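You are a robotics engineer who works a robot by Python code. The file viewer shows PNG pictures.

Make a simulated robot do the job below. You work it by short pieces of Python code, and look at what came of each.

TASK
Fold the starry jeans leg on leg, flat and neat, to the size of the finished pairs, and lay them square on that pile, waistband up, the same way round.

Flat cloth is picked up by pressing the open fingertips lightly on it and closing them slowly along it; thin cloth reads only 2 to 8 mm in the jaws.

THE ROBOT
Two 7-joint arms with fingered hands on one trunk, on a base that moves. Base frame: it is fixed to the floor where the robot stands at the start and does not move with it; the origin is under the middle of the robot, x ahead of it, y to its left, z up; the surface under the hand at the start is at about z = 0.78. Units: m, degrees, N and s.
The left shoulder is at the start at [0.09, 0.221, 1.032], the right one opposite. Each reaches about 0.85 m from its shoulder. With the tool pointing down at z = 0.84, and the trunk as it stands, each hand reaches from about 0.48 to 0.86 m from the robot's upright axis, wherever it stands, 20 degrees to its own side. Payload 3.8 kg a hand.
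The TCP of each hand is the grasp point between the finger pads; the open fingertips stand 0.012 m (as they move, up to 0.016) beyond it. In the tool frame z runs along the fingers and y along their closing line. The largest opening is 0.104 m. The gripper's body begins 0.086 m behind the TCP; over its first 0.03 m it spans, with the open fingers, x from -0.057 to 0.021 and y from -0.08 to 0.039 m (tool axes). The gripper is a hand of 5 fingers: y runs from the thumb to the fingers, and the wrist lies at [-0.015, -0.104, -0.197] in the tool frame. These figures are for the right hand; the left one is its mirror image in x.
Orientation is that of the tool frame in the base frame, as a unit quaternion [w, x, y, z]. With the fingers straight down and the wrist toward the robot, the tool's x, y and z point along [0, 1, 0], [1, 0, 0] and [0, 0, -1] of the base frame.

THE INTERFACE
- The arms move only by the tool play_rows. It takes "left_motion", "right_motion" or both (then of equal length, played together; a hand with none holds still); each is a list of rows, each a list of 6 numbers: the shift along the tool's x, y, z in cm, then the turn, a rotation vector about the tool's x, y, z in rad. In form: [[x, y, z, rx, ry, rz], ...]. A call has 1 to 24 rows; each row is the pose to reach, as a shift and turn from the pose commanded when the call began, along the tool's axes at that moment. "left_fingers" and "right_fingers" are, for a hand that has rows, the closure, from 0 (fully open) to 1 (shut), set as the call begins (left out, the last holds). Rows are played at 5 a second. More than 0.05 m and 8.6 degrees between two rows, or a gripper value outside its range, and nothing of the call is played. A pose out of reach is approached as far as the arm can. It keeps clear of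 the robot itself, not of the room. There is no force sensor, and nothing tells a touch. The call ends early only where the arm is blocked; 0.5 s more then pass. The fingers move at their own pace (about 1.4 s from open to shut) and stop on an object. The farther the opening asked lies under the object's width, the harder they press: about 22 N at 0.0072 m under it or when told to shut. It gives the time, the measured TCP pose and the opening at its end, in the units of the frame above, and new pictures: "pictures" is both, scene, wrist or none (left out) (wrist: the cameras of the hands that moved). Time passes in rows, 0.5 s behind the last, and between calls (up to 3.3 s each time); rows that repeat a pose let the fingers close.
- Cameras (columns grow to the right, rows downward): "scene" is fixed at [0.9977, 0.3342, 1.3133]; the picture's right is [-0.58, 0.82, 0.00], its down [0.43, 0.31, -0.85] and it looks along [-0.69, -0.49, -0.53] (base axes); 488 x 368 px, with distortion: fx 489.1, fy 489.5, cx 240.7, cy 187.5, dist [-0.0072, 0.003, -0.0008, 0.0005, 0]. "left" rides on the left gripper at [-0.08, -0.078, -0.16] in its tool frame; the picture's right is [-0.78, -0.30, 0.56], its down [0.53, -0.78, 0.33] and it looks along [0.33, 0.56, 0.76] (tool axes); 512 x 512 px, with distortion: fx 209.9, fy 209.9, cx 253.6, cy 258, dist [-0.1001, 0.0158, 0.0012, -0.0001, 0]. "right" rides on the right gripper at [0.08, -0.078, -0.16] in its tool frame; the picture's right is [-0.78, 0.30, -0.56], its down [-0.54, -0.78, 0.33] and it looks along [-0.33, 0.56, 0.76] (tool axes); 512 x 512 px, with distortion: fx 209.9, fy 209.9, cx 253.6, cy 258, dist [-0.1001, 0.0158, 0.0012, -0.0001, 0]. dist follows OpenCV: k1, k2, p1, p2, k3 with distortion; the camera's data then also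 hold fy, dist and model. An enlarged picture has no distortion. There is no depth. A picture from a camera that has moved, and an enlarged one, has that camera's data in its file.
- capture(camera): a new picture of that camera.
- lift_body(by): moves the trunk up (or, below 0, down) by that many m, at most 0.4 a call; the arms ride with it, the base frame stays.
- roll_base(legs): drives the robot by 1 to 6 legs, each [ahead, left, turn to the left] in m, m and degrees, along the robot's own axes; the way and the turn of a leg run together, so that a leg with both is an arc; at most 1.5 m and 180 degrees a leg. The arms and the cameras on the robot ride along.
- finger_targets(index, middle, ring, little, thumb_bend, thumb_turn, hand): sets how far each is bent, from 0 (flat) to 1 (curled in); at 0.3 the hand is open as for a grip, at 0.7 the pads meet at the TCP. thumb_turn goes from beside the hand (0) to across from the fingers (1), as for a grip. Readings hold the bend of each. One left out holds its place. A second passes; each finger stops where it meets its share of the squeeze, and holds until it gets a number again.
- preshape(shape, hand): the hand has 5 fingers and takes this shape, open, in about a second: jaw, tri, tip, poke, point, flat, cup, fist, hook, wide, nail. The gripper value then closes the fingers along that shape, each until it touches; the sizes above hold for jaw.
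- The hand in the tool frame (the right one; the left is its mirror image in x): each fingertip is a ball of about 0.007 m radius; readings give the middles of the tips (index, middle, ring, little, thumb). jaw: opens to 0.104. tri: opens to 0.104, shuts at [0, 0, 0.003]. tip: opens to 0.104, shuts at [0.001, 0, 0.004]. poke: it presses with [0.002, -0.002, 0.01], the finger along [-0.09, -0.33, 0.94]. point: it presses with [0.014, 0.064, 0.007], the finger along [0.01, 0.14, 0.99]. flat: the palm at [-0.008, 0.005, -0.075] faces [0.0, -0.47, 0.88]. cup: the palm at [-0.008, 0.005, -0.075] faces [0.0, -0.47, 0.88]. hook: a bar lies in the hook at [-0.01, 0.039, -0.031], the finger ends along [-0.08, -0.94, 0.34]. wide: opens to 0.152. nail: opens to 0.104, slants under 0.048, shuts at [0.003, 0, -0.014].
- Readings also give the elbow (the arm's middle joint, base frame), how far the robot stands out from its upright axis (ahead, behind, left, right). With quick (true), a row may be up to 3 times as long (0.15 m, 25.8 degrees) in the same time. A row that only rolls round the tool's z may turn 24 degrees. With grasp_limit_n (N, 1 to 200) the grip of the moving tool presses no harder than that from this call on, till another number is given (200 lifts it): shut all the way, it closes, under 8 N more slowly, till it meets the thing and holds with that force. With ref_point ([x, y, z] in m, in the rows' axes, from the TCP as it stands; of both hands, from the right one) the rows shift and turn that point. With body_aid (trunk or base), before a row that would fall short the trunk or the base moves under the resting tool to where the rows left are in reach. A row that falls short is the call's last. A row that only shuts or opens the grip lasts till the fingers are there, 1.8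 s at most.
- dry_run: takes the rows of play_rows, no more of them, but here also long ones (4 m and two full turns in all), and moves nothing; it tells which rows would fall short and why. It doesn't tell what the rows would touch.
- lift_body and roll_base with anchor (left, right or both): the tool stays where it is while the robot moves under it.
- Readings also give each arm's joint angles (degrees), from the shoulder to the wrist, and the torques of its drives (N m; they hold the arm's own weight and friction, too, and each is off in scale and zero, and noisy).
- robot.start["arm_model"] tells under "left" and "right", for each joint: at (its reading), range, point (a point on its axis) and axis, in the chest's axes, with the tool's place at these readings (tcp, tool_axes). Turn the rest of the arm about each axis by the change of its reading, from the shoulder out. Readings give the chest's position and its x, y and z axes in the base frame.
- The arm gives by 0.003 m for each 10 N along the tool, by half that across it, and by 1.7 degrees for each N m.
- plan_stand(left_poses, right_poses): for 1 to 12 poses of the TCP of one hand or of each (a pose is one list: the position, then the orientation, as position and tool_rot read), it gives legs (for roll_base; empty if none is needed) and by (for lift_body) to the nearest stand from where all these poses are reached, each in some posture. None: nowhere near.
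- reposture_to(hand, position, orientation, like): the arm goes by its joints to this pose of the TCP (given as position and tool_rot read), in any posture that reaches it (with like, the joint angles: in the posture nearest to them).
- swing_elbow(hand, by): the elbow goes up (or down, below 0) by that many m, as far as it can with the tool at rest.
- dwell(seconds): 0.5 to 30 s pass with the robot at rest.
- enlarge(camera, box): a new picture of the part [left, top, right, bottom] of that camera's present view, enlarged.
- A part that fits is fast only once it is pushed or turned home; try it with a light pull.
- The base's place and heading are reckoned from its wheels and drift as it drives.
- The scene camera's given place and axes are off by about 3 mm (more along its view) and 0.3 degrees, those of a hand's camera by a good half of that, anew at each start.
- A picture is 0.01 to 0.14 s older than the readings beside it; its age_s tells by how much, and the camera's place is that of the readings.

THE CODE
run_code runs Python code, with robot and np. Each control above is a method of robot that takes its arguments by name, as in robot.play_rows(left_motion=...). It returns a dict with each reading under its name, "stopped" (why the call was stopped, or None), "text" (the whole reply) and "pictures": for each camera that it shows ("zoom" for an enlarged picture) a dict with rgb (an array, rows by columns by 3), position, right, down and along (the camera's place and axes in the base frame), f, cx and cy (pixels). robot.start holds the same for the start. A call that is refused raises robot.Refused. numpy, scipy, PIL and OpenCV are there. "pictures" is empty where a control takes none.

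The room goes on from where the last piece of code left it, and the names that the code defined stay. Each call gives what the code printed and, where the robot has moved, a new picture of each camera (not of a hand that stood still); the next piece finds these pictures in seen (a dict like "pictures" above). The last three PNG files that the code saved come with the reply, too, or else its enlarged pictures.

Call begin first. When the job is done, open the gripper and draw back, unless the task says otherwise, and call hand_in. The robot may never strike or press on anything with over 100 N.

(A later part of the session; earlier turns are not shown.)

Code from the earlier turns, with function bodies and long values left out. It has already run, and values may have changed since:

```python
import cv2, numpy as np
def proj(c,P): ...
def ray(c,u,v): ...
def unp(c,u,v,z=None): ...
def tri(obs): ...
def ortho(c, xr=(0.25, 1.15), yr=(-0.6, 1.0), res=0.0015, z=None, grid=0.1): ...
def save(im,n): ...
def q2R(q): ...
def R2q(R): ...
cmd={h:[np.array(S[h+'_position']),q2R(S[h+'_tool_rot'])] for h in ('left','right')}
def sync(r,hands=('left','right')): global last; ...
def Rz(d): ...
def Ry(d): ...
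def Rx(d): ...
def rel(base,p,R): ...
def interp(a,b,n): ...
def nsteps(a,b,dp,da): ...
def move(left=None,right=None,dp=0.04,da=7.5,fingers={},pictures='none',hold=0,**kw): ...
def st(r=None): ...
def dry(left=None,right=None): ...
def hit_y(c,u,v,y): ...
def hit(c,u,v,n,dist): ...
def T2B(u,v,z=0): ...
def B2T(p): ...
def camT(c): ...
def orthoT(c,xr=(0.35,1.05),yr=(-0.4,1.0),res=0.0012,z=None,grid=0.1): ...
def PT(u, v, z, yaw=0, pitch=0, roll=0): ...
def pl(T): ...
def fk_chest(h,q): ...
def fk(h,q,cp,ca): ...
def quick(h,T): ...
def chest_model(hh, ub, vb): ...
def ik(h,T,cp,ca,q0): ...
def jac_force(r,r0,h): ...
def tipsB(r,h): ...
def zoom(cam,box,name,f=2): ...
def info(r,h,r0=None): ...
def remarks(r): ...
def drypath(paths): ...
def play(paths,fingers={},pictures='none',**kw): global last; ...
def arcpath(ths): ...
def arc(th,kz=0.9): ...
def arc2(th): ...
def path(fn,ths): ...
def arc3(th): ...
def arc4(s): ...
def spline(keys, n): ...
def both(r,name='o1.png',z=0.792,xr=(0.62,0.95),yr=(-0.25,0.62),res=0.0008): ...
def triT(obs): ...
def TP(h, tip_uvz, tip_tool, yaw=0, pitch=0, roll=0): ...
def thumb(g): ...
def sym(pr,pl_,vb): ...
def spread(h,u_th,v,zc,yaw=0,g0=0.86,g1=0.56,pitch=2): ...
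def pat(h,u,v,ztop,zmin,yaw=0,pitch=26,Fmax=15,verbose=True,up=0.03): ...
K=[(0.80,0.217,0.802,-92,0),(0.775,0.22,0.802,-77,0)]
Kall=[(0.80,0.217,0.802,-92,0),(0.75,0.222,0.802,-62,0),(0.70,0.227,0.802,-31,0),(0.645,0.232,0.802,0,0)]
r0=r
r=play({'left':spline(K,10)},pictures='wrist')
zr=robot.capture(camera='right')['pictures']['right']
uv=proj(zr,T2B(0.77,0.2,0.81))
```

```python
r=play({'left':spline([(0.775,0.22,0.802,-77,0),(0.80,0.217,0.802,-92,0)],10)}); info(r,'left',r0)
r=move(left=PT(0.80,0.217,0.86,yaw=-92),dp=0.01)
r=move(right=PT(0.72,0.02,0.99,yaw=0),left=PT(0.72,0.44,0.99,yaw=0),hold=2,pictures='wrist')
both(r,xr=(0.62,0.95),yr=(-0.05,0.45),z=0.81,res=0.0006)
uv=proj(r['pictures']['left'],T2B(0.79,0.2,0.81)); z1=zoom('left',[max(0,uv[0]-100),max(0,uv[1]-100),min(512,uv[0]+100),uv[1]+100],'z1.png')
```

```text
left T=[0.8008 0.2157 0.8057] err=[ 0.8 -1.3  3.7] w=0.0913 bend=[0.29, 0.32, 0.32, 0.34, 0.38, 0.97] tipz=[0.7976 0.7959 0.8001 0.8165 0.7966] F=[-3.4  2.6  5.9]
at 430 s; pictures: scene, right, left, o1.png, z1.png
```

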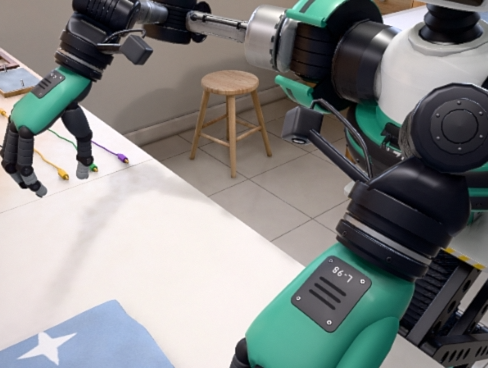

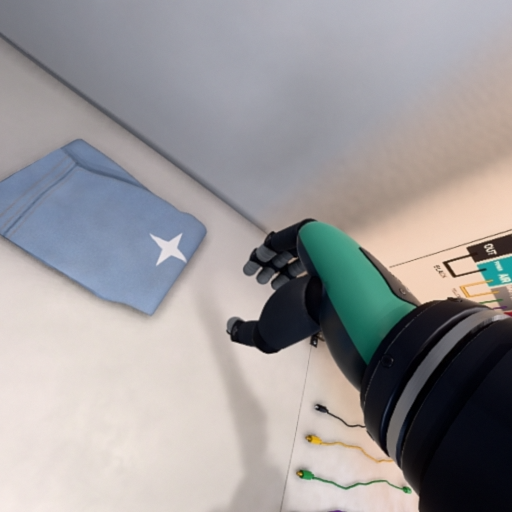

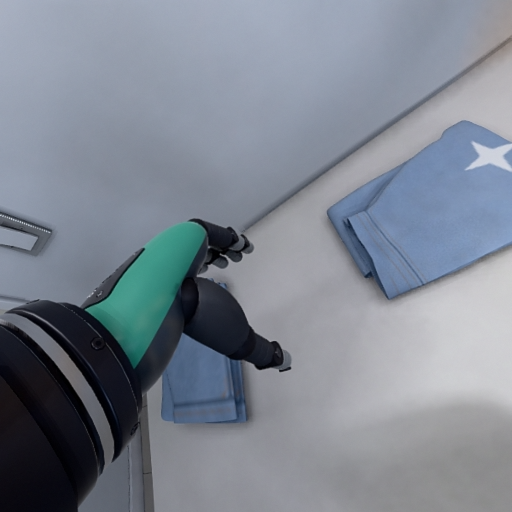

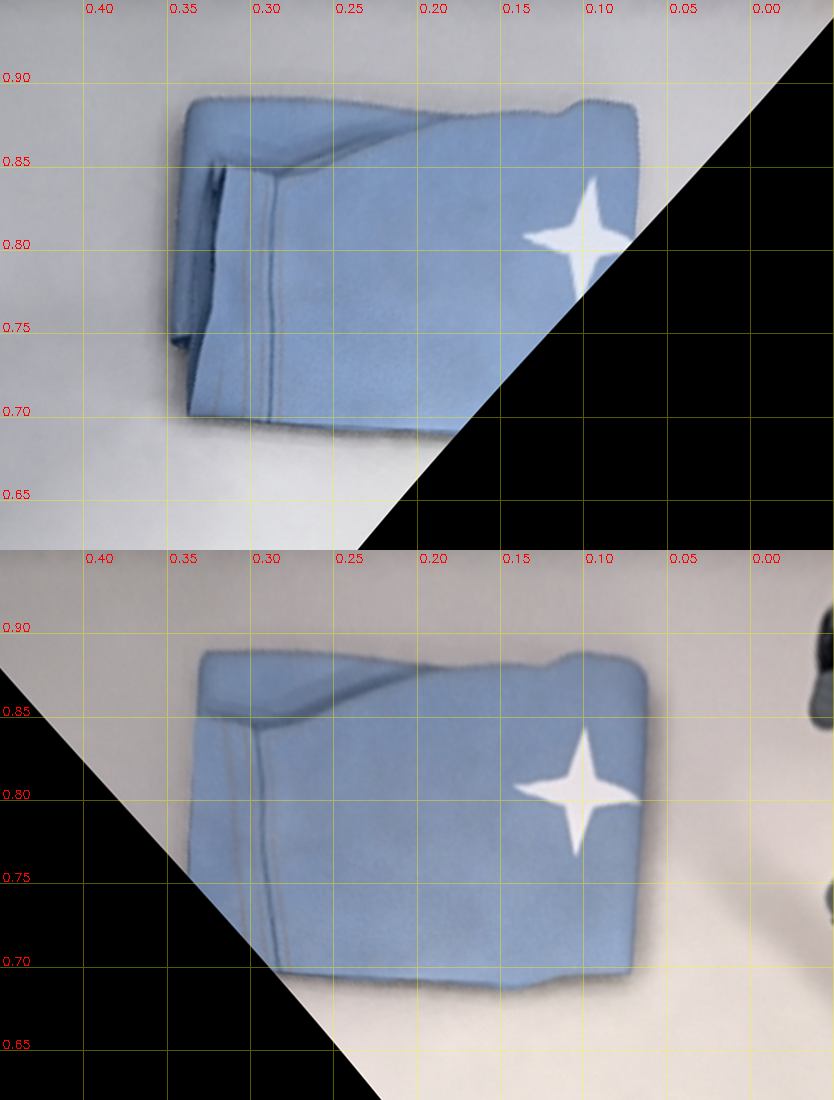

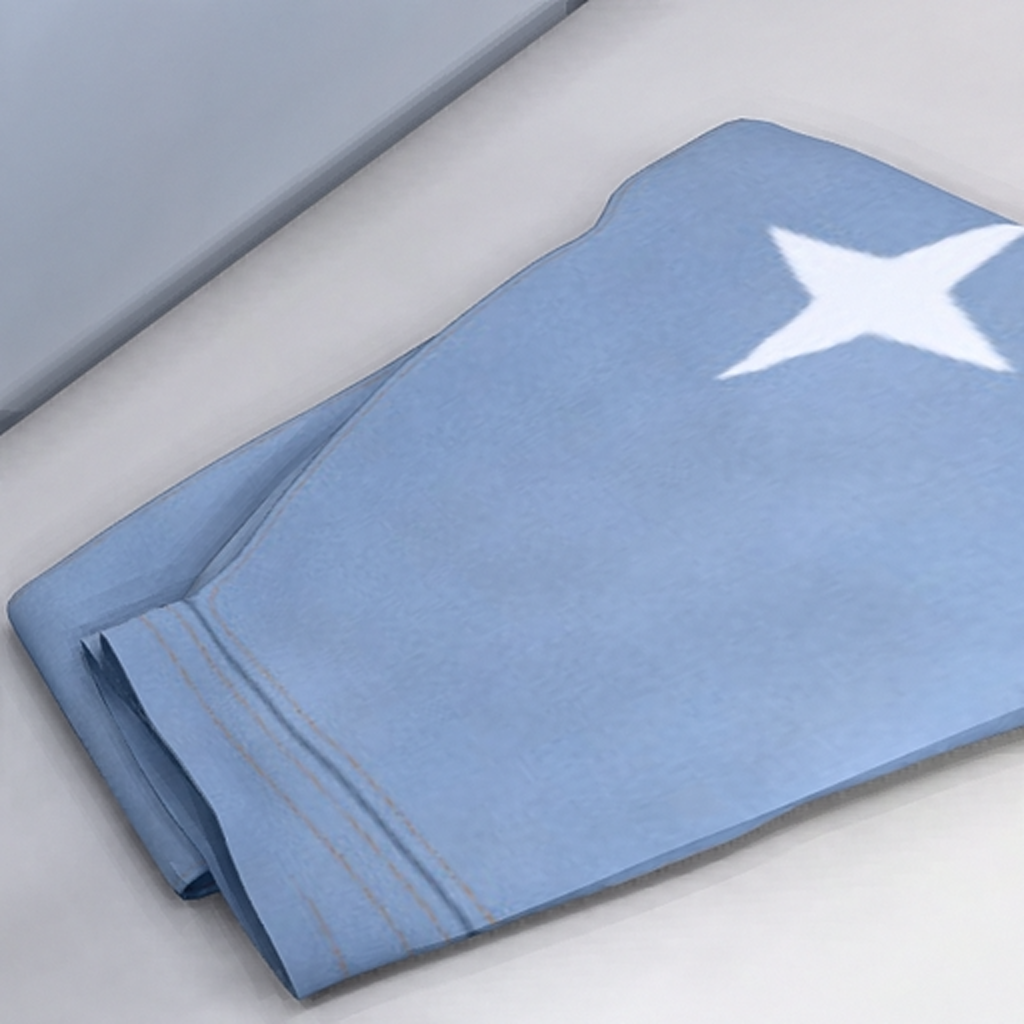

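```python
for h in ('left','right'):
    r=robot.finger_targets(index=0.33,middle=0.33,ring=0.33,little=0.33,thumb_bend=0.2,thumb_turn=0.1,hand=h); last=r
    print((np.array(r[h+'_fingertips'])*1000).round(1).tolist())
FM={h:np.array(last[h+'_fingertips'])[1] for h in ('left','right')}
def rake(h,u,v,zb,yaw,pitch=0): return TP(h,(u,v,zb+0.007),FM[h],yaw=yaw,pitch=pitch)
def rk(u,zb): return {'left':rake('left',u,0.308,zb,-8),'right':rake('right',u,0.094,zb,8)}
drypath(path(lambda a:rk(*a),[(0.915,0.88),(0.915,0.783),(0.85,0.783),(0.78,0.783)]))
r=move(**rk(0.915,0.87),dp=0.03)
r=move(**rk(0.915,0.80),dp=0.015,hold=1); sync(r); r0=r
r=move(**rk(0.912,0.7825),dp=0.005,hold=1,pictures='wrist')
for h in ('left','right'): info(r,h,r0)
z1=zoom('left',[170,170,370,370],'z1.png'); z2=zoom('right',[140,170,340,370],'z2.png')
```

```text
[[-6.6, 55.1, 4.2], [11.4, 54.9, 3.6], [27.6, 54.8, 2.0], [41.7, 54.2, -17.1], [-35.8, -69.0, -6.6]]
[[4.3, 47.2, 5.5], [-11.0, 55.5, 4.2], [-26.5, 56.1, 0.1], [-42.4, 51.9, -17.0], [36.2, -69.0, -7.5]]
['every row is in reach']
left T=[0.8562 0.3037 0.7921] err=[ 0.1 -0.7 -1. ] w=0.1436 bend=[0.33, 0.33, 0.33, 0.32, 0.23, 0.11] tipz=[0.781  0.7815 0.783  0.8028 0.857 ] F=[2.  0.9 2.5]
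right T=[0.8561 0.0977 0.7937] err=[0.6 0.6 0. ] w=0.1429 bend=[0.33, 0.33, 0.33, 0.33, 0.23, 0.12] tipz=[0.7833 0.7827 0.7868 0.8057 0.8551] F=[-0.8 -0.6 -1.2]
at 438 s; pictures: scene, right, left, z1.png, z2.png
```

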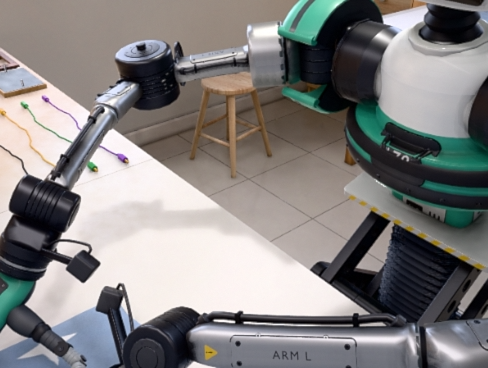

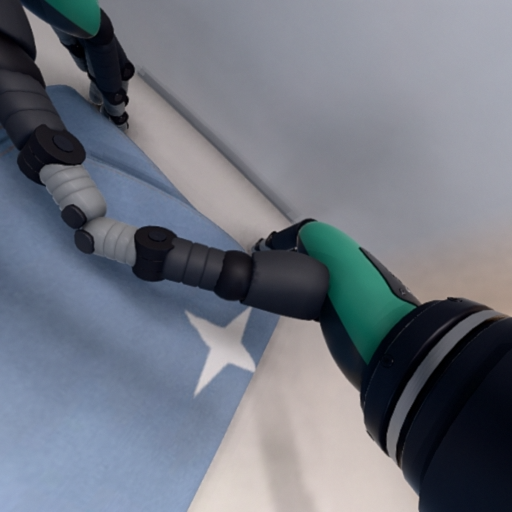

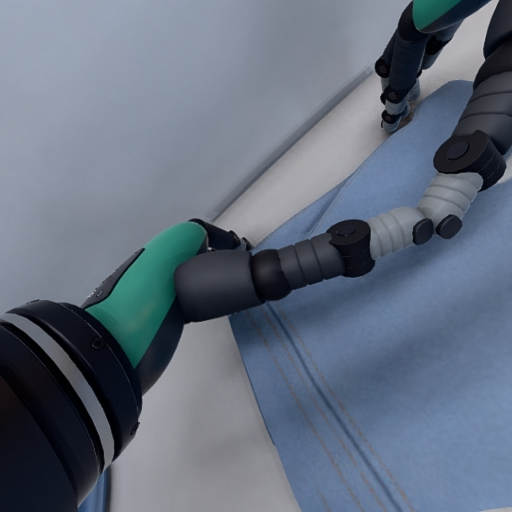

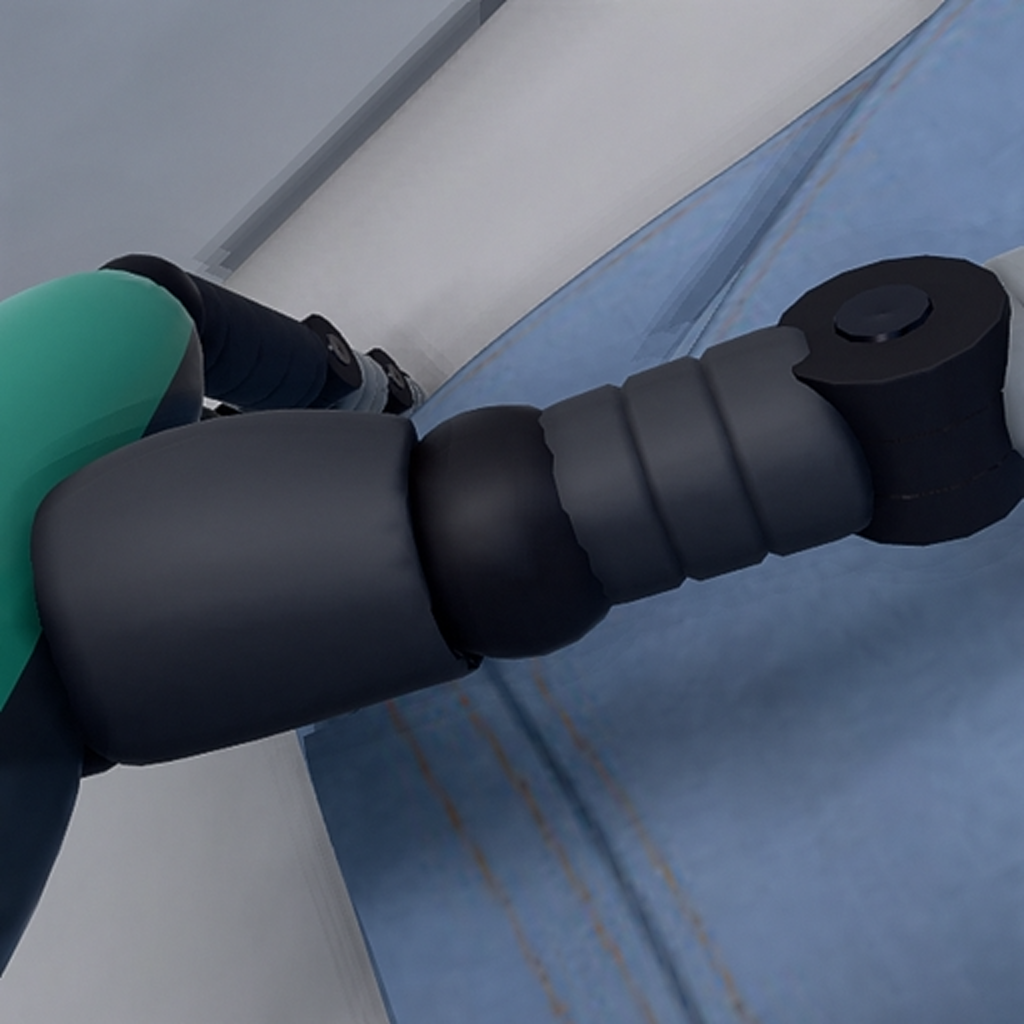

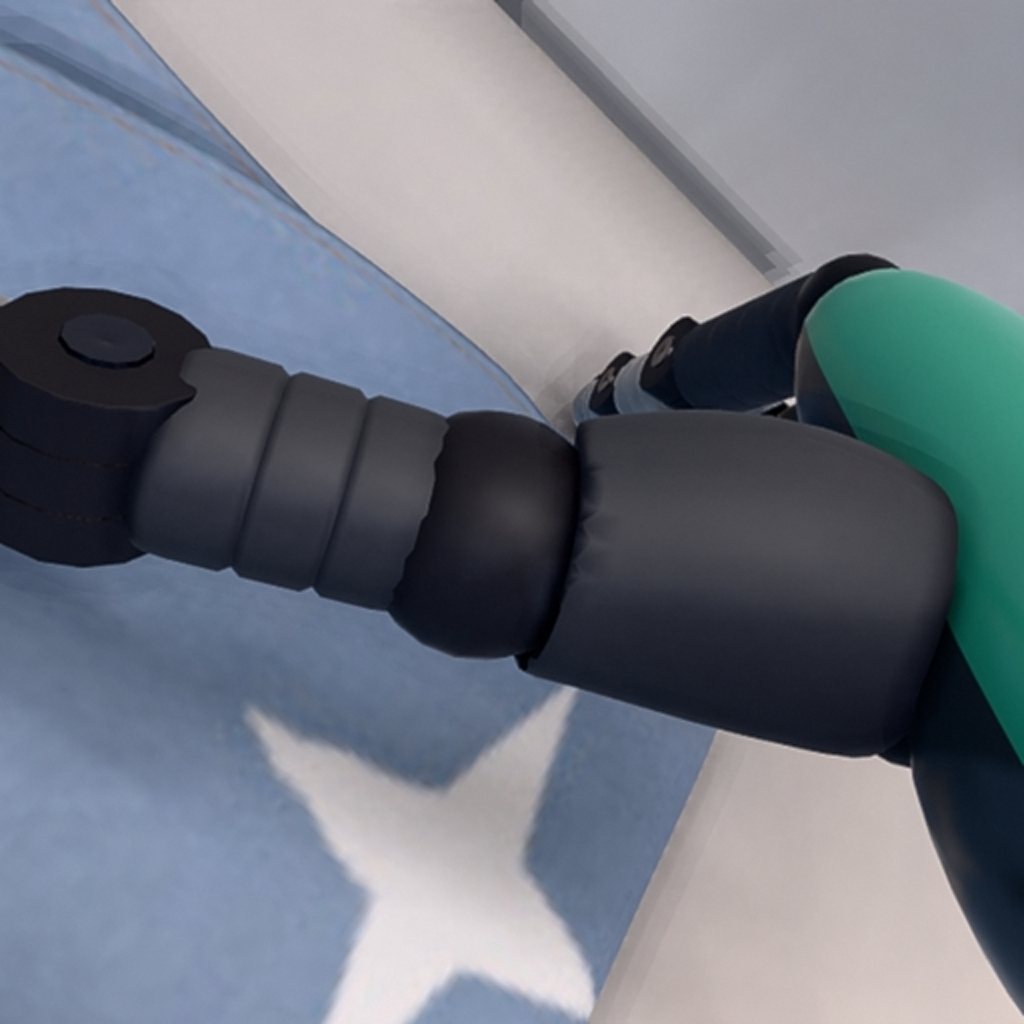

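```python
for h in ('left','right'): print(B2T(tipsB(last,h)).round(3).tolist(), last[h+'_joint torques'])
for h in ('left','right'):
    r=robot.finger_targets(thumb_bend=0.55,thumb_turn=0.1,hand=h); last=r
r=move(**rk(0.912,0.7825),hold=3,pictures='wrist')
for h in ('left','right'): print(B2T(tipsB(r,h)).round(3).tolist()); info(r,h,r0)
```

```text
[[0.91, 0.289, 0.788], [0.912, 0.307, 0.788], [0.914, 0.323, 0.79], [0.917, 0.34, 0.81], [0.799, 0.205, 0.864]] [15.86, -0.64, 5.33, 0.87, -0.26, 0.27, -0.03]
[[0.909, 0.111, 0.79], [0.913, 0.095, 0.79], [0.916, 0.08, 0.794], [0.915, 0.063, 0.813], [0.796, 0.193, 0.862]] [16.98, 0.45, 9.7, 0.23, -0.24, 0.81, 0.16]
[[0.909, 0.288, 0.789], [0.913, 0.306, 0.788], [0.915, 0.322, 0.791], [0.917, 0.339, 0.811], [0.839, 0.206, 0.856]]
left T=[0.8568 0.3029 0.7925] err=[ 0.7 -1.4 -0.6] w=0.1125 bend=[0.33, 0.33, 0.33, 0.32, 0.4, 0.16] tipz=[0.7823 0.781  0.7839 0.8038 0.8495] F=[4.1 0.1 2.4]
[[0.909, 0.111, 0.79], [0.913, 0.094, 0.789], [0.916, 0.079, 0.793], [0.915, 0.062, 0.812], [0.832, 0.196, 0.86]]
right T=[0.8563 0.0974 0.7934] err=[ 0.8  0.2 -0.3] w=0.1198 bend=[0.33, 0.33, 0.33, 0.33, 0.37, 0.17] tipz=[0.7827 0.7821 0.7861 0.805  0.8526] F=[-2.5 -0.8  1.4]
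at 442 s; pictures: scene, right, left
```

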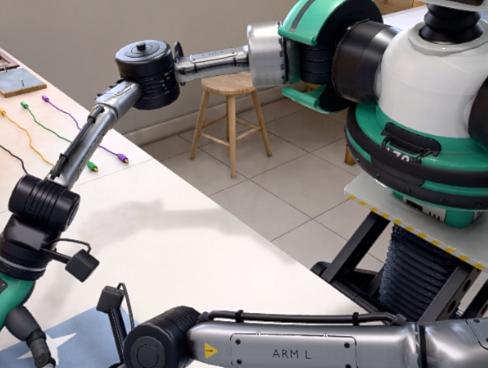

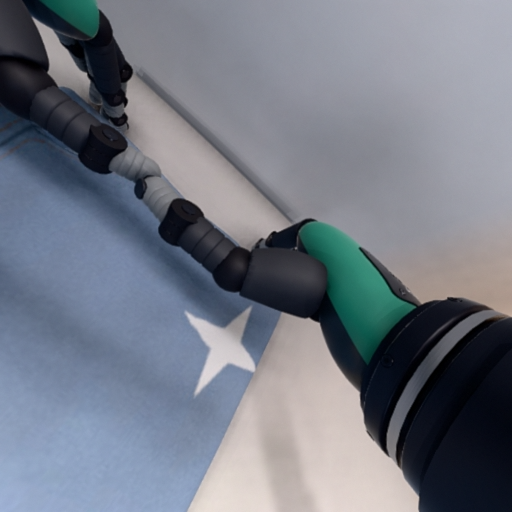

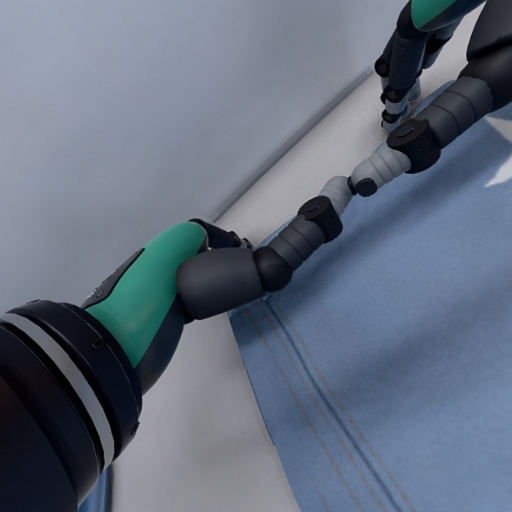

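```python
r=move(left=rake('left',0.915,0.338,0.80,-8),right=rake('right',0.915,0.064,0.80,8),dp=0.012)
for h in ('left','right'):
    r=robot.finger_targets(thumb_bend=0.75,thumb_turn=0.1,hand=h); last=r
r=robot.dwell(seconds=1.0); last=r
for h in ('left','right'): print((np.array(r[h+'_fingertips'])*1000).round(1).tolist(),r[h+'_bend'])
```

```text
[[-5.9, 52.0, 5.1], [11.1, 56.0, 4.3], [27.6, 54.8, 2.0], [43.5, 52.8, -16.6], [-92.2, 9.4, -52.8]] [0.34, 0.33, 0.33, 0.34, 0.33, 0.14]
[[5.7, 53.9, 3.6], [-11.0, 55.5, 4.2], [-26.5, 56.1, 0.1], [-43.4, 52.5, -16.7], [90.7, 9.8, -50.7]] [0.33, 0.33, 0.33, 0.33, 0.77, 0.17]
at 446 s; pictures: scene, right, left
```

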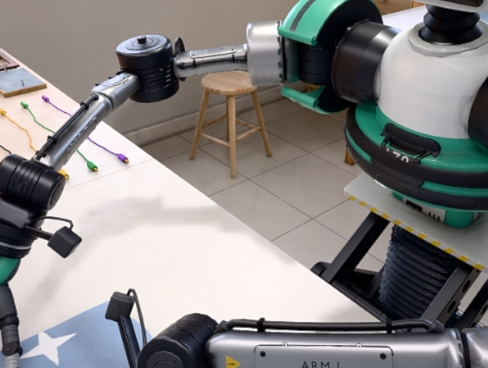

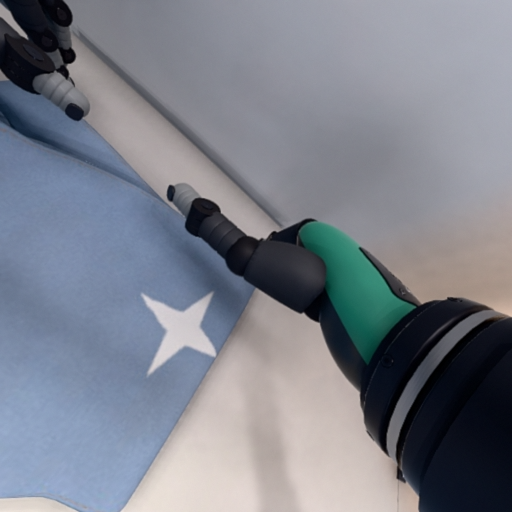

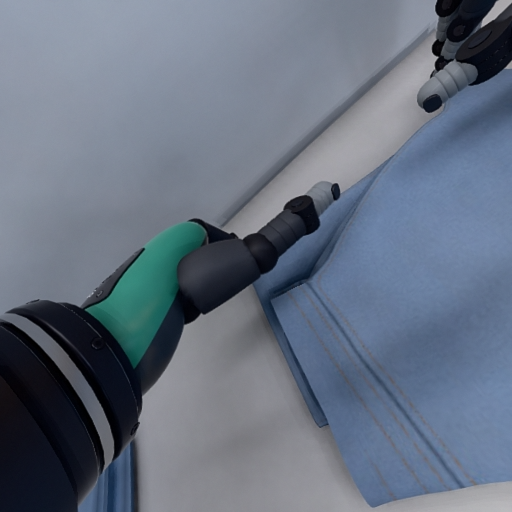

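```python
for h in ('left','right'):
    r=robot.finger_targets(thumb_bend=0.95,thumb_turn=0.1,hand=h); last=r
r=robot.dwell(seconds=1.0); last=r
for h in ('left','right'): print((np.array(r[h+'_fingertips'])*1000).round(1).tolist(),r[h+'_bend'])
assert abs(r['left_fingertips'][4][0])+abs(r['right_fingertips'][4][0])<0.18 and max(r['left_fingertips'][4][2],r['right_fingertips'][4][2])<-0.036
r=move(**rk(0.913,0.795),dp=0.012)
r=move(**rk(0.912,0.7825),dp=0.005); r0=r
r=move(**rk(0.85,0.7825),dp=0.005,hold=1,pictures='wrist')
for h in ('left','right'): info(r,h,r0)
both(r,xr=(0.58,0.92),yr=(-0.05,0.45),z=0.805,res=0.0006)
```

```text
[[-5.2, 52.4, 4.8], [11.1, 56.0, 4.3], [27.6, 54.8, 2.0], [43.5, 52.8, -16.6], [-47.9, 38.9, -48.2]] [0.33, 0.33, 0.33, 0.34, 0.97, 0.19]
[[5.7, 53.9, 3.6], [-11.0, 55.5, 4.2], [-26.5, 56.1, 0.1], [-43.4, 52.5, -16.7], [48.2, 39.0, -47.6]] [0.33, 0.33, 0.33, 0.33, 1.0, 0.2]
left T=[0.7949 0.3025 0.7921] err=[ 0.9 -1.8 -1. ] w=0.0527 bend=[0.33, 0.36, 0.33, 0.34, 0.98, 0.19] tipz=[0.7823 0.7813 0.7844 0.802  0.834 ] F=[2.8 0.8 1.9]
right T=[0.7941 0.0968 0.7922] err=[ 0.6 -0.4 -1.5] w=0.0536 bend=[0.33, 0.33, 0.33, 0.33, 0.98, 0.19] tipz=[0.7811 0.781  0.7849 0.8016 0.8344] F=[-1.4 -1.5  3.7]
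at 455 s; pictures: scene, right, left, o1.png
```

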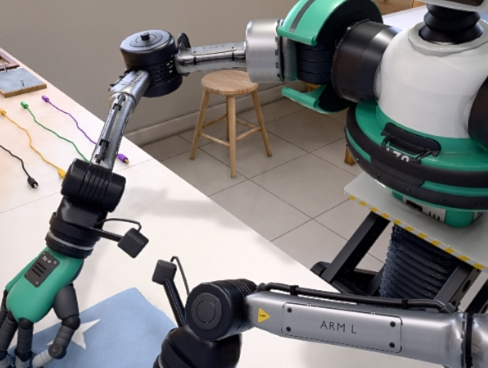

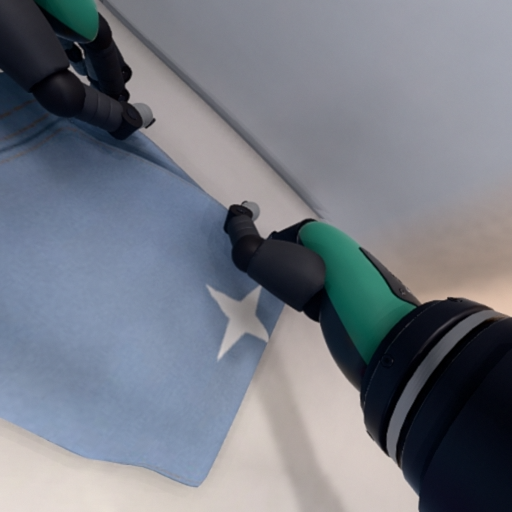

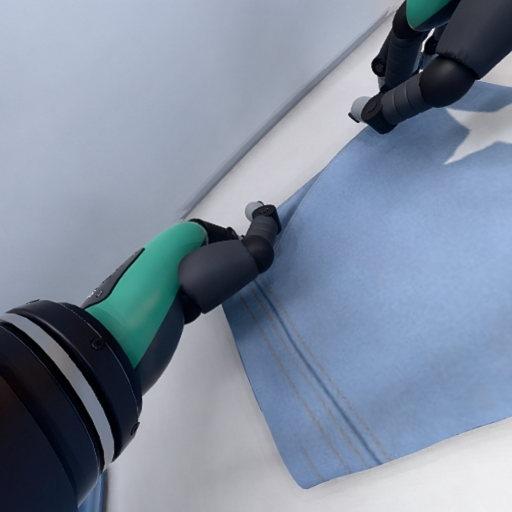

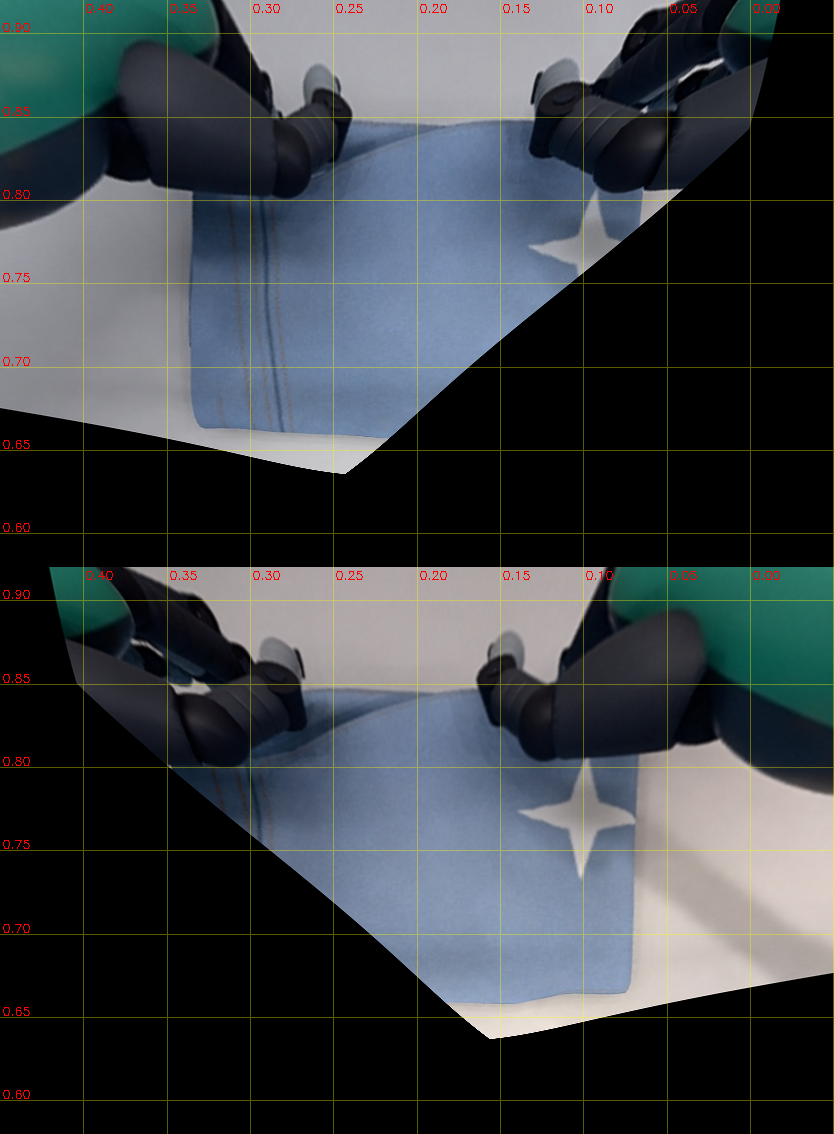

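```python
print(FM)
st()
```

```text
{'left': array([0.0114, 0.0549, 0.0036]), 'right': array([-0.011 ,  0.0555,  0.0042])}
left [0.8465 0.0828 0.7921] err mm [ 0.4 -2.  -1. ] deg [-0.1 -0.3 -0.3] w 0.0527 q [103.3, 30.2, -103.9, 94.1, 53.1, -58.7, 70.1] elb [0.6677, 0.446, 1.0655]
right [ 0.7916 -0.1155  0.7922] err mm [ 0.5 -0.5 -1.5] deg [0.2 0.1 0.2] w 0.0536 q [94.3, 50.3, -92.3, 100.2, 53.9, -56.2, 52.8] elb [0.4031, -0.2831, 1.038]
base [0.2475, 0.2043, -15.2] chest [0.2808, 0.1946, 1.0834] [-0.16, 0.296] t 455.2
at 455 s; pictures: none, as the robot has not moved
```

```python
r0=last
r=move(**rk(0.80,0.7825),dp=0.005,pictures='wrist')
for h in ('left','right'): info(r,h,r0)
both(r,'o1.png',z=0.80,xr=(0.45,0.92),yr=(-0.1,0.55),res=0.0008)
st()
```

```text
left T=[0.7445 0.3039 0.7902] err=[ 0.4 -0.4 -2.9] w=0.0531 bend=[0.33, 0.32, 0.33, 0.34, 0.98, 0.19] tipz=[0.7805 0.78   0.7827 0.8003 0.832 ] F=[ 1.  -0.2  1.1]
right T=[0.7439 0.0965 0.7939] err=[ 0.4 -0.7  0.2] w=0.0538 bend=[0.33, 0.33, 0.33, 0.33, 1.0, 0.19] tipz=[0.7828 0.7827 0.7866 0.8033 0.836 ] F=[2.8 1.3 0.9]
left [0.7982 0.0974 0.7902] err mm [ 0.3 -0.5 -2.9] deg [-0.  -0.4 -0.3] w 0.0531 q [104.1, 34.6, -105.1, 106.1, 48.9, -63.0, 77.4] elb [0.6633, 0.4669, 1.0693]
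right [ 0.7431 -0.1026  0.7939] err mm [ 0.2 -0.8  0.2] deg [0.2 0.1 0.3] w 0.0538 q [92.7, 57.0, -92.0, 112.5, 49.4, -59.3, 58.6] elb [0.3731, -0.2953, 1.0403]
base [0.2475, 0.2043, -15.2] chest [0.2808, 0.1946, 1.0832] [-0.16, 0.296] t 457.9
at 458 s; pictures: scene, right, left, o1.png
```

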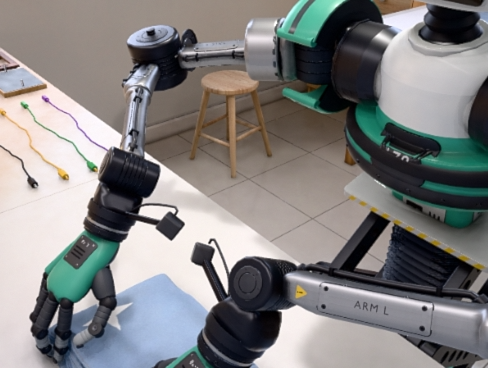

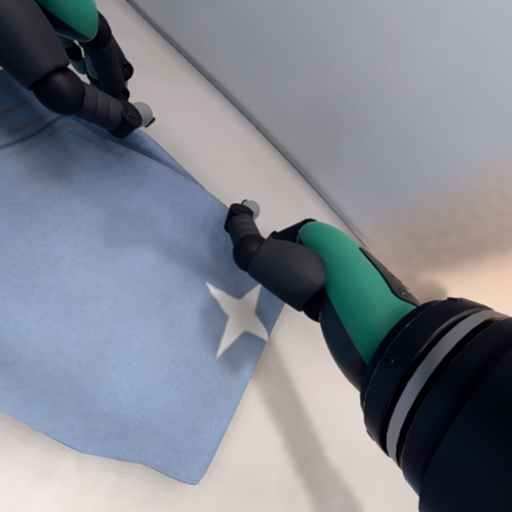

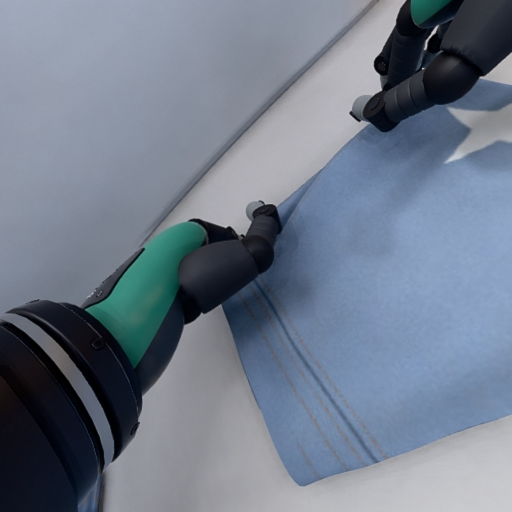

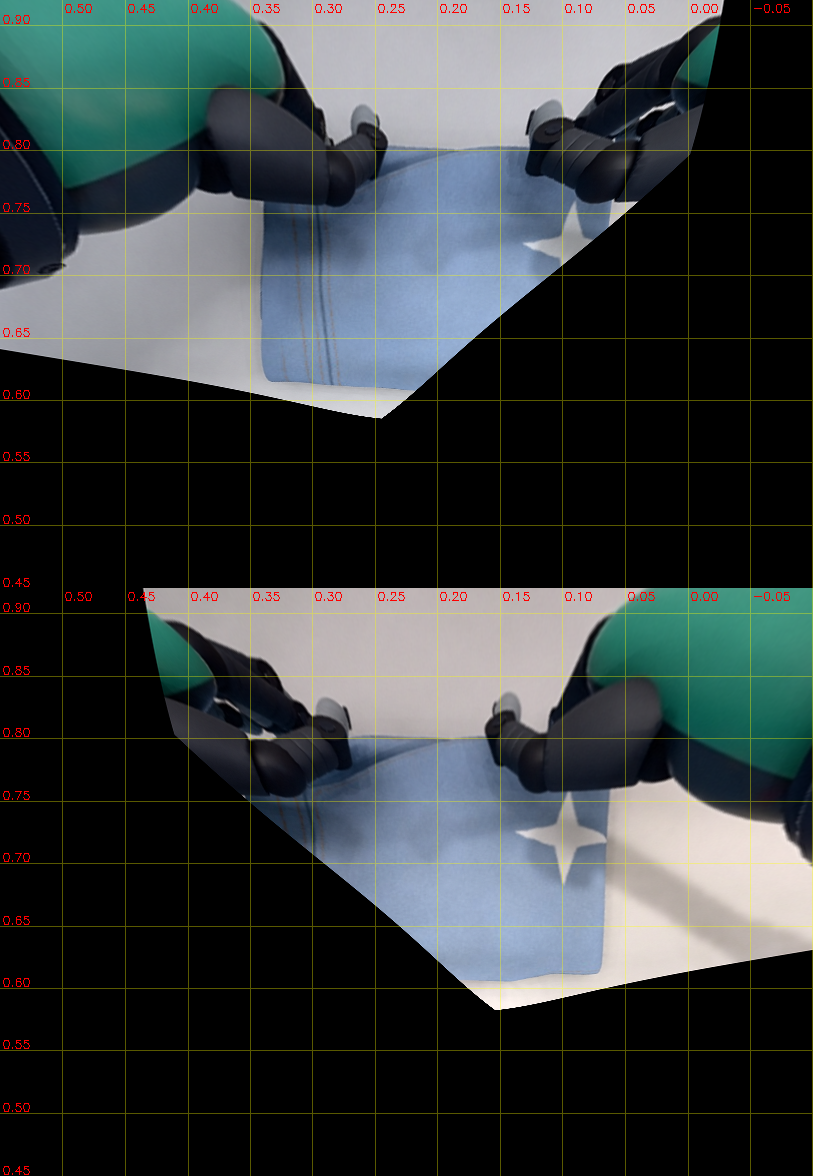

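```python
r=move(**rk(0.81,0.790),dp=0.005)
r=robot.roll_base(legs=[[-0.15,0,0]],anchor='both'); print(remarks(r),r['stopped']); 
for h in ('left','right'): info(r,h)
sync(r); st(r)
print(B2T([*r['robot x, y, heading'][:2],0]))
print(robot.start['arm_model']['left'])
```

```text
[] None
left T=[0.751  0.3024 0.7982] err=[-3.  -2.  -2.4] w=0.0533 bend=[0.33, 0.33, 0.33, 0.34, 0.98, 0.19] tipz=[0.7875 0.7873 0.79   0.8076 0.8401]
right T=[0.7501 0.0963 0.7997] err=[-3.4 -0.9 -1.5] w=0.0537 bend=[0.33, 0.33, 0.33, 0.33, 1.0, 0.19] tipz=[0.7888 0.7883 0.7922 0.809  0.8412]
left [0.8041 0.0942 0.7982] err mm [0. 0. 0.] deg [0. 0. 0.] w 0.0533 q [100.4, 15.3, -100.1, 58.5, 67.1, -50.7, 46.7] elb [0.5193, 0.4101, 1.0525]
right [ 0.749  -0.1044  0.7997] err mm [0. 0. 0.] deg [0. 0. 0.] w 0.0537 q [94.8, 32.7, -89.2, 66.5, 65.8, -51.1, 33.3] elb [0.3276, -0.1821, 1.0351]
base [0.095, 0.2468, -15.6] chest [0.1323, 0.2359, 1.0834] [-0.159, 0.297] t 463.2
[0.02673869 0.26309748 0.        ]
{'at': [105.93, 47.94, -46.0, 126.74, 77.81, -115.17, 66.55], 'range': [[-66.0, 170.0], [-23.0, 147.0], [-147.0, 147.0], [2.0, 144.0], [-164.0, 164.0], [-115.0, 115.0], [-172.0, 172.0]], 'point': [[0.0397, 0.1521, 0.0002], [0.0397, 0.2211, 0.0002], [0.0961, 0.2862, 0.0163], [0.2373, 0.4237, 0.078], [0.245, 0.3456, 0.1537], [0.2167, 0.1604, 0.2748], [0.2609, 0.1604, 0.242]], 'axis': [[0.0, -1.0, 0.0], [-0.2746, 0.0, 0.9615], [-0.6442, -0.7424, -0.184], [0.6934, -0.4654, -0.5501], [0.1267, 0.8303, -0.5427], [-0.5468, -0.398, -0.7366], [-0.8029, 0.0, 0.5961]], 'slides': [False, False, False, False, False, False, False], 'tcp': [0.3727, 0.1454, 0.1151], 'tool_axes': [[0.0, 1.0, 0.0], [0.9593, 0.0, 0.2825], [0.2825, 0.0, -0.9593]]}
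at 463 s; pictures: scene, right, left
```

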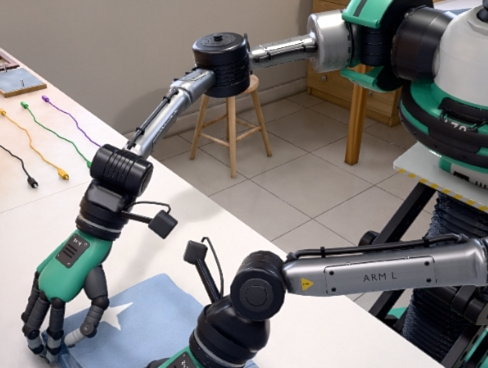

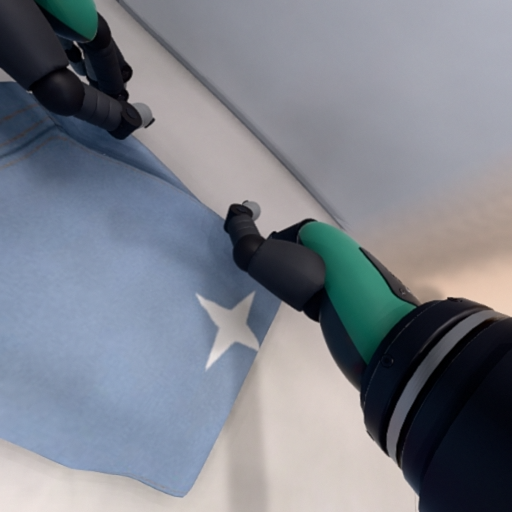

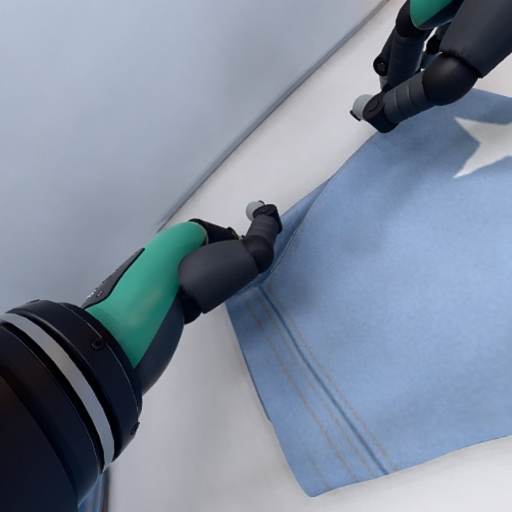

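```python
r0=move(**rk(0.81,0.783),dp=0.005)
for h in ('left','right'): info(r0,h)
r=move(**rk(0.72,0.783),dp=0.005,pictures='wrist')
for h in ('left','right'): info(r,h,r0)
both(r,'o1.png',z=0.80,xr=(0.40,0.85),yr=(-0.1,0.55),res=0.0008)
st()
```

```text
left T=[0.7546 0.3052 0.7928] err=[ 0.5  0.9 -0.8] w=0.0533 bend=[0.33, 0.33, 0.33, 0.34, 0.99, 0.19] tipz=[0.7821 0.7819 0.7846 0.8022 0.8347]
right T=[0.7561 0.0989 0.7935] err=[ 2.6  1.7 -0.7] w=0.0524 bend=[0.33, 0.33, 0.33, 0.33, 0.98, 0.19] tipz=[0.7829 0.7826 0.7866 0.8035 0.8359]
left T=[0.6636 0.3052 0.7922] err=[-0.5  0.8 -1.4] w=0.0532 bend=[0.33, 0.33, 0.33, 0.34, 0.99, 0.19] tipz=[0.7817 0.7814 0.7842 0.8017 0.8333] F=[-1.   1.7  3.4]
right T=[0.665  0.0967 0.7934] err=[ 1.5 -0.5 -0.8] w=0.0538 bend=[0.33, 0.33, 0.33, 0.33, 0.99, 0.19] tipz=[0.7822 0.7825 0.7865 0.8034 0.8351] F=[-2.7 -1.5  3.9]
left [0.7205 0.1199 0.7922] err mm [-0.2  0.9 -1.4] deg [-0.2  0.  -0.3] w 0.0532 q [102.9, 28.1, -103.3, 87.8, 55.9, -56.4, 65.8] elb [0.5191, 0.4764, 1.0635]
right [ 0.667  -0.0816  0.7934] err mm [ 1.3 -0.8 -0.8] deg [-0.2 -0.2  0.3] w 0.0538 q [93.4, 47.2, -90.7, 94.3, 55.0, -55.6, 49.4] elb [0.2691, -0.2304, 1.0357]
base [0.095, 0.2468, -15.6] chest [0.1326, 0.2372, 1.0828] [-0.159, 0.297] t 468.1
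at 468 s; pictures: scene, right, left, o1.png
```

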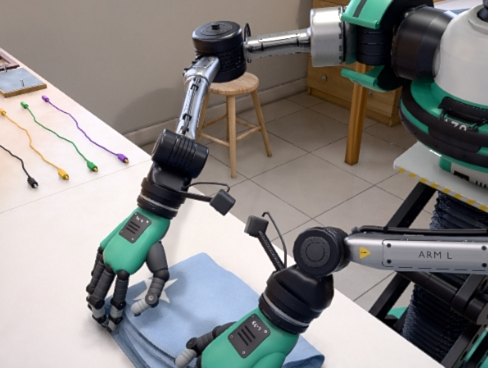

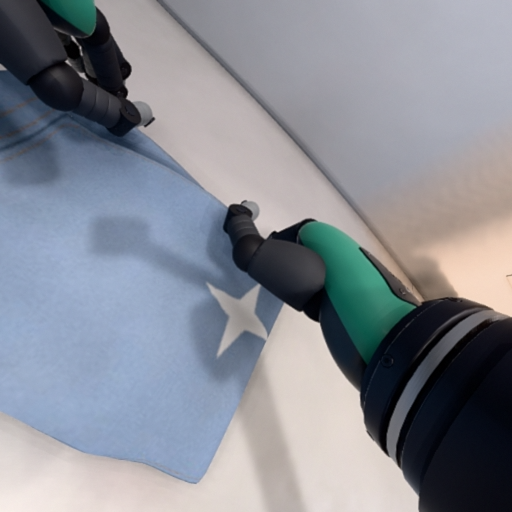

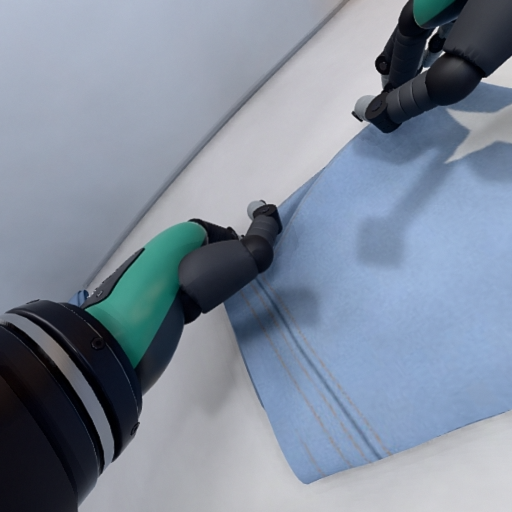

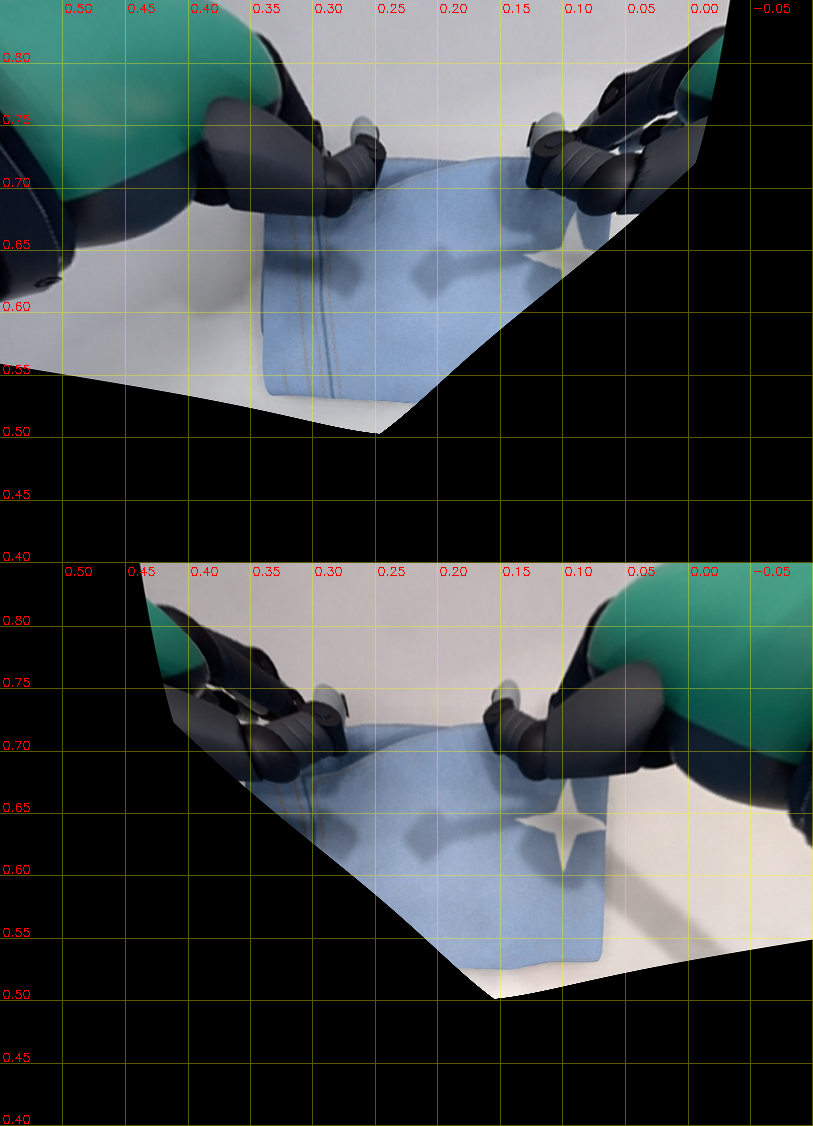

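```python
move(right=rake('right',0.73,0.094,0.784,8),dp=0.005)
move(right=rake('right',0.735,0.094,0.87,8),dp=0.02)
r=move(right=PT(0.62,-0.02,0.99,yaw=0),pictures='wrist')
PIV=np.array([0.625,0.125]); F0=np.array([0.72,0.308])
def rotp(a,h='left',zb=0.7835,yaw0=-8,piv=None,f0=None):
    piv=PIV if piv is None else piv; f0=F0 if f0 is None else f0
    c,s=np.cos(np.radians(a)),np.sin(np.radians(a)); d=f0-piv
    p=piv+np.array([c*d[0]-s*d[1],s*d[0]+c*d[1]])
    return list(rake(h,p[0],p[1],zb,yaw0+a))
drypath({'left':[rotp(a) for a in np.arange(4,93,4)]})
save(orthoT(r['pictures']['right'],xr=(0.35,0.85),yr=(-0.1,0.55),res=0.0008,z=0.80,grid=0.05),'o1.png')
z=zoom('scene',(90,230,340,368),'z1.png')
```

```text
['every row is in reach']
at 472 s; pictures: scene, right, o1.png, z1.png
```

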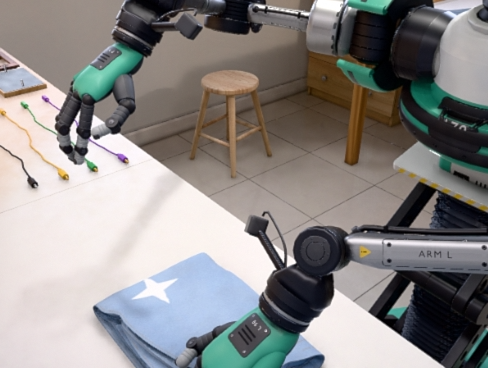

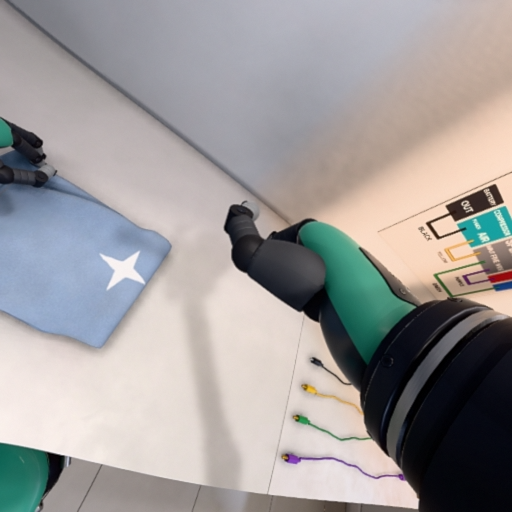

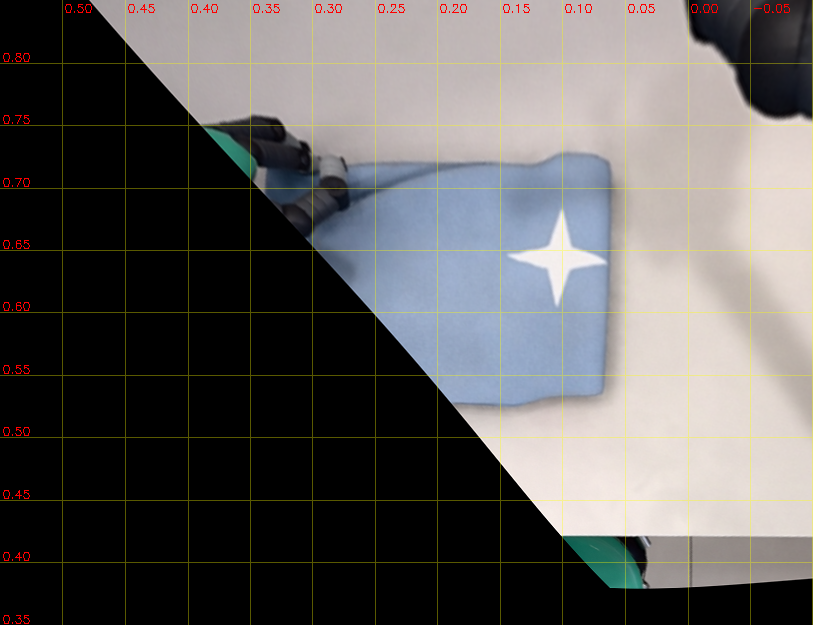

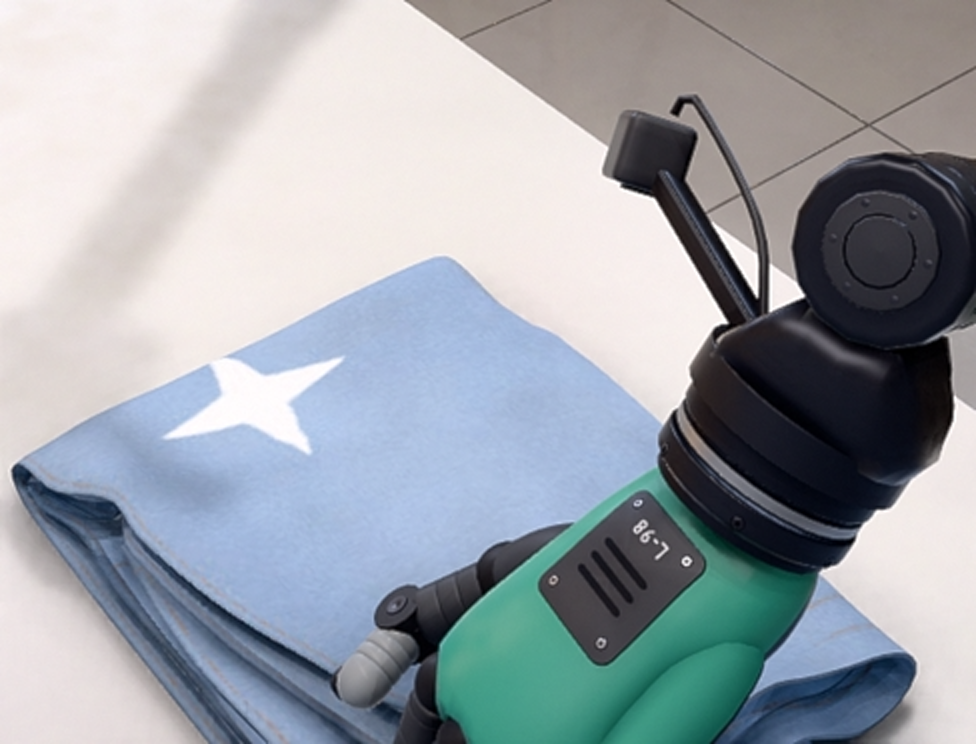

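```python
move(right=PT(0.60,0.0,1.03,yaw=15))
r0=last
r=play({'left':[rotp(a) for a in np.arange(1.5,24.1,1.5)]},pictures='wrist')
info(r,'left',r0)
c=robot.capture(camera='right')['pictures']['right']
save(np.vstack([orthoT(k,xr=(0.35,0.80),yr=(-0.1,0.50),res=0.0008,z=0.80,grid=0.05) for k in (c,robot.capture(camera='scene')['pictures']['scene'])]),'o1.png')
```

```text
left T=[0.5874 0.3057 0.7925] err=[-0.3  0.9 -1.6] w=0.0528 bend=[0.33, 0.33, 0.33, 0.34, 1.0, 0.19] tipz=[0.7822 0.782  0.7849 0.8025 0.8342] F=[1.7 0.3 1.8]
at 477 s; pictures: scene, right, left, o1.png
```

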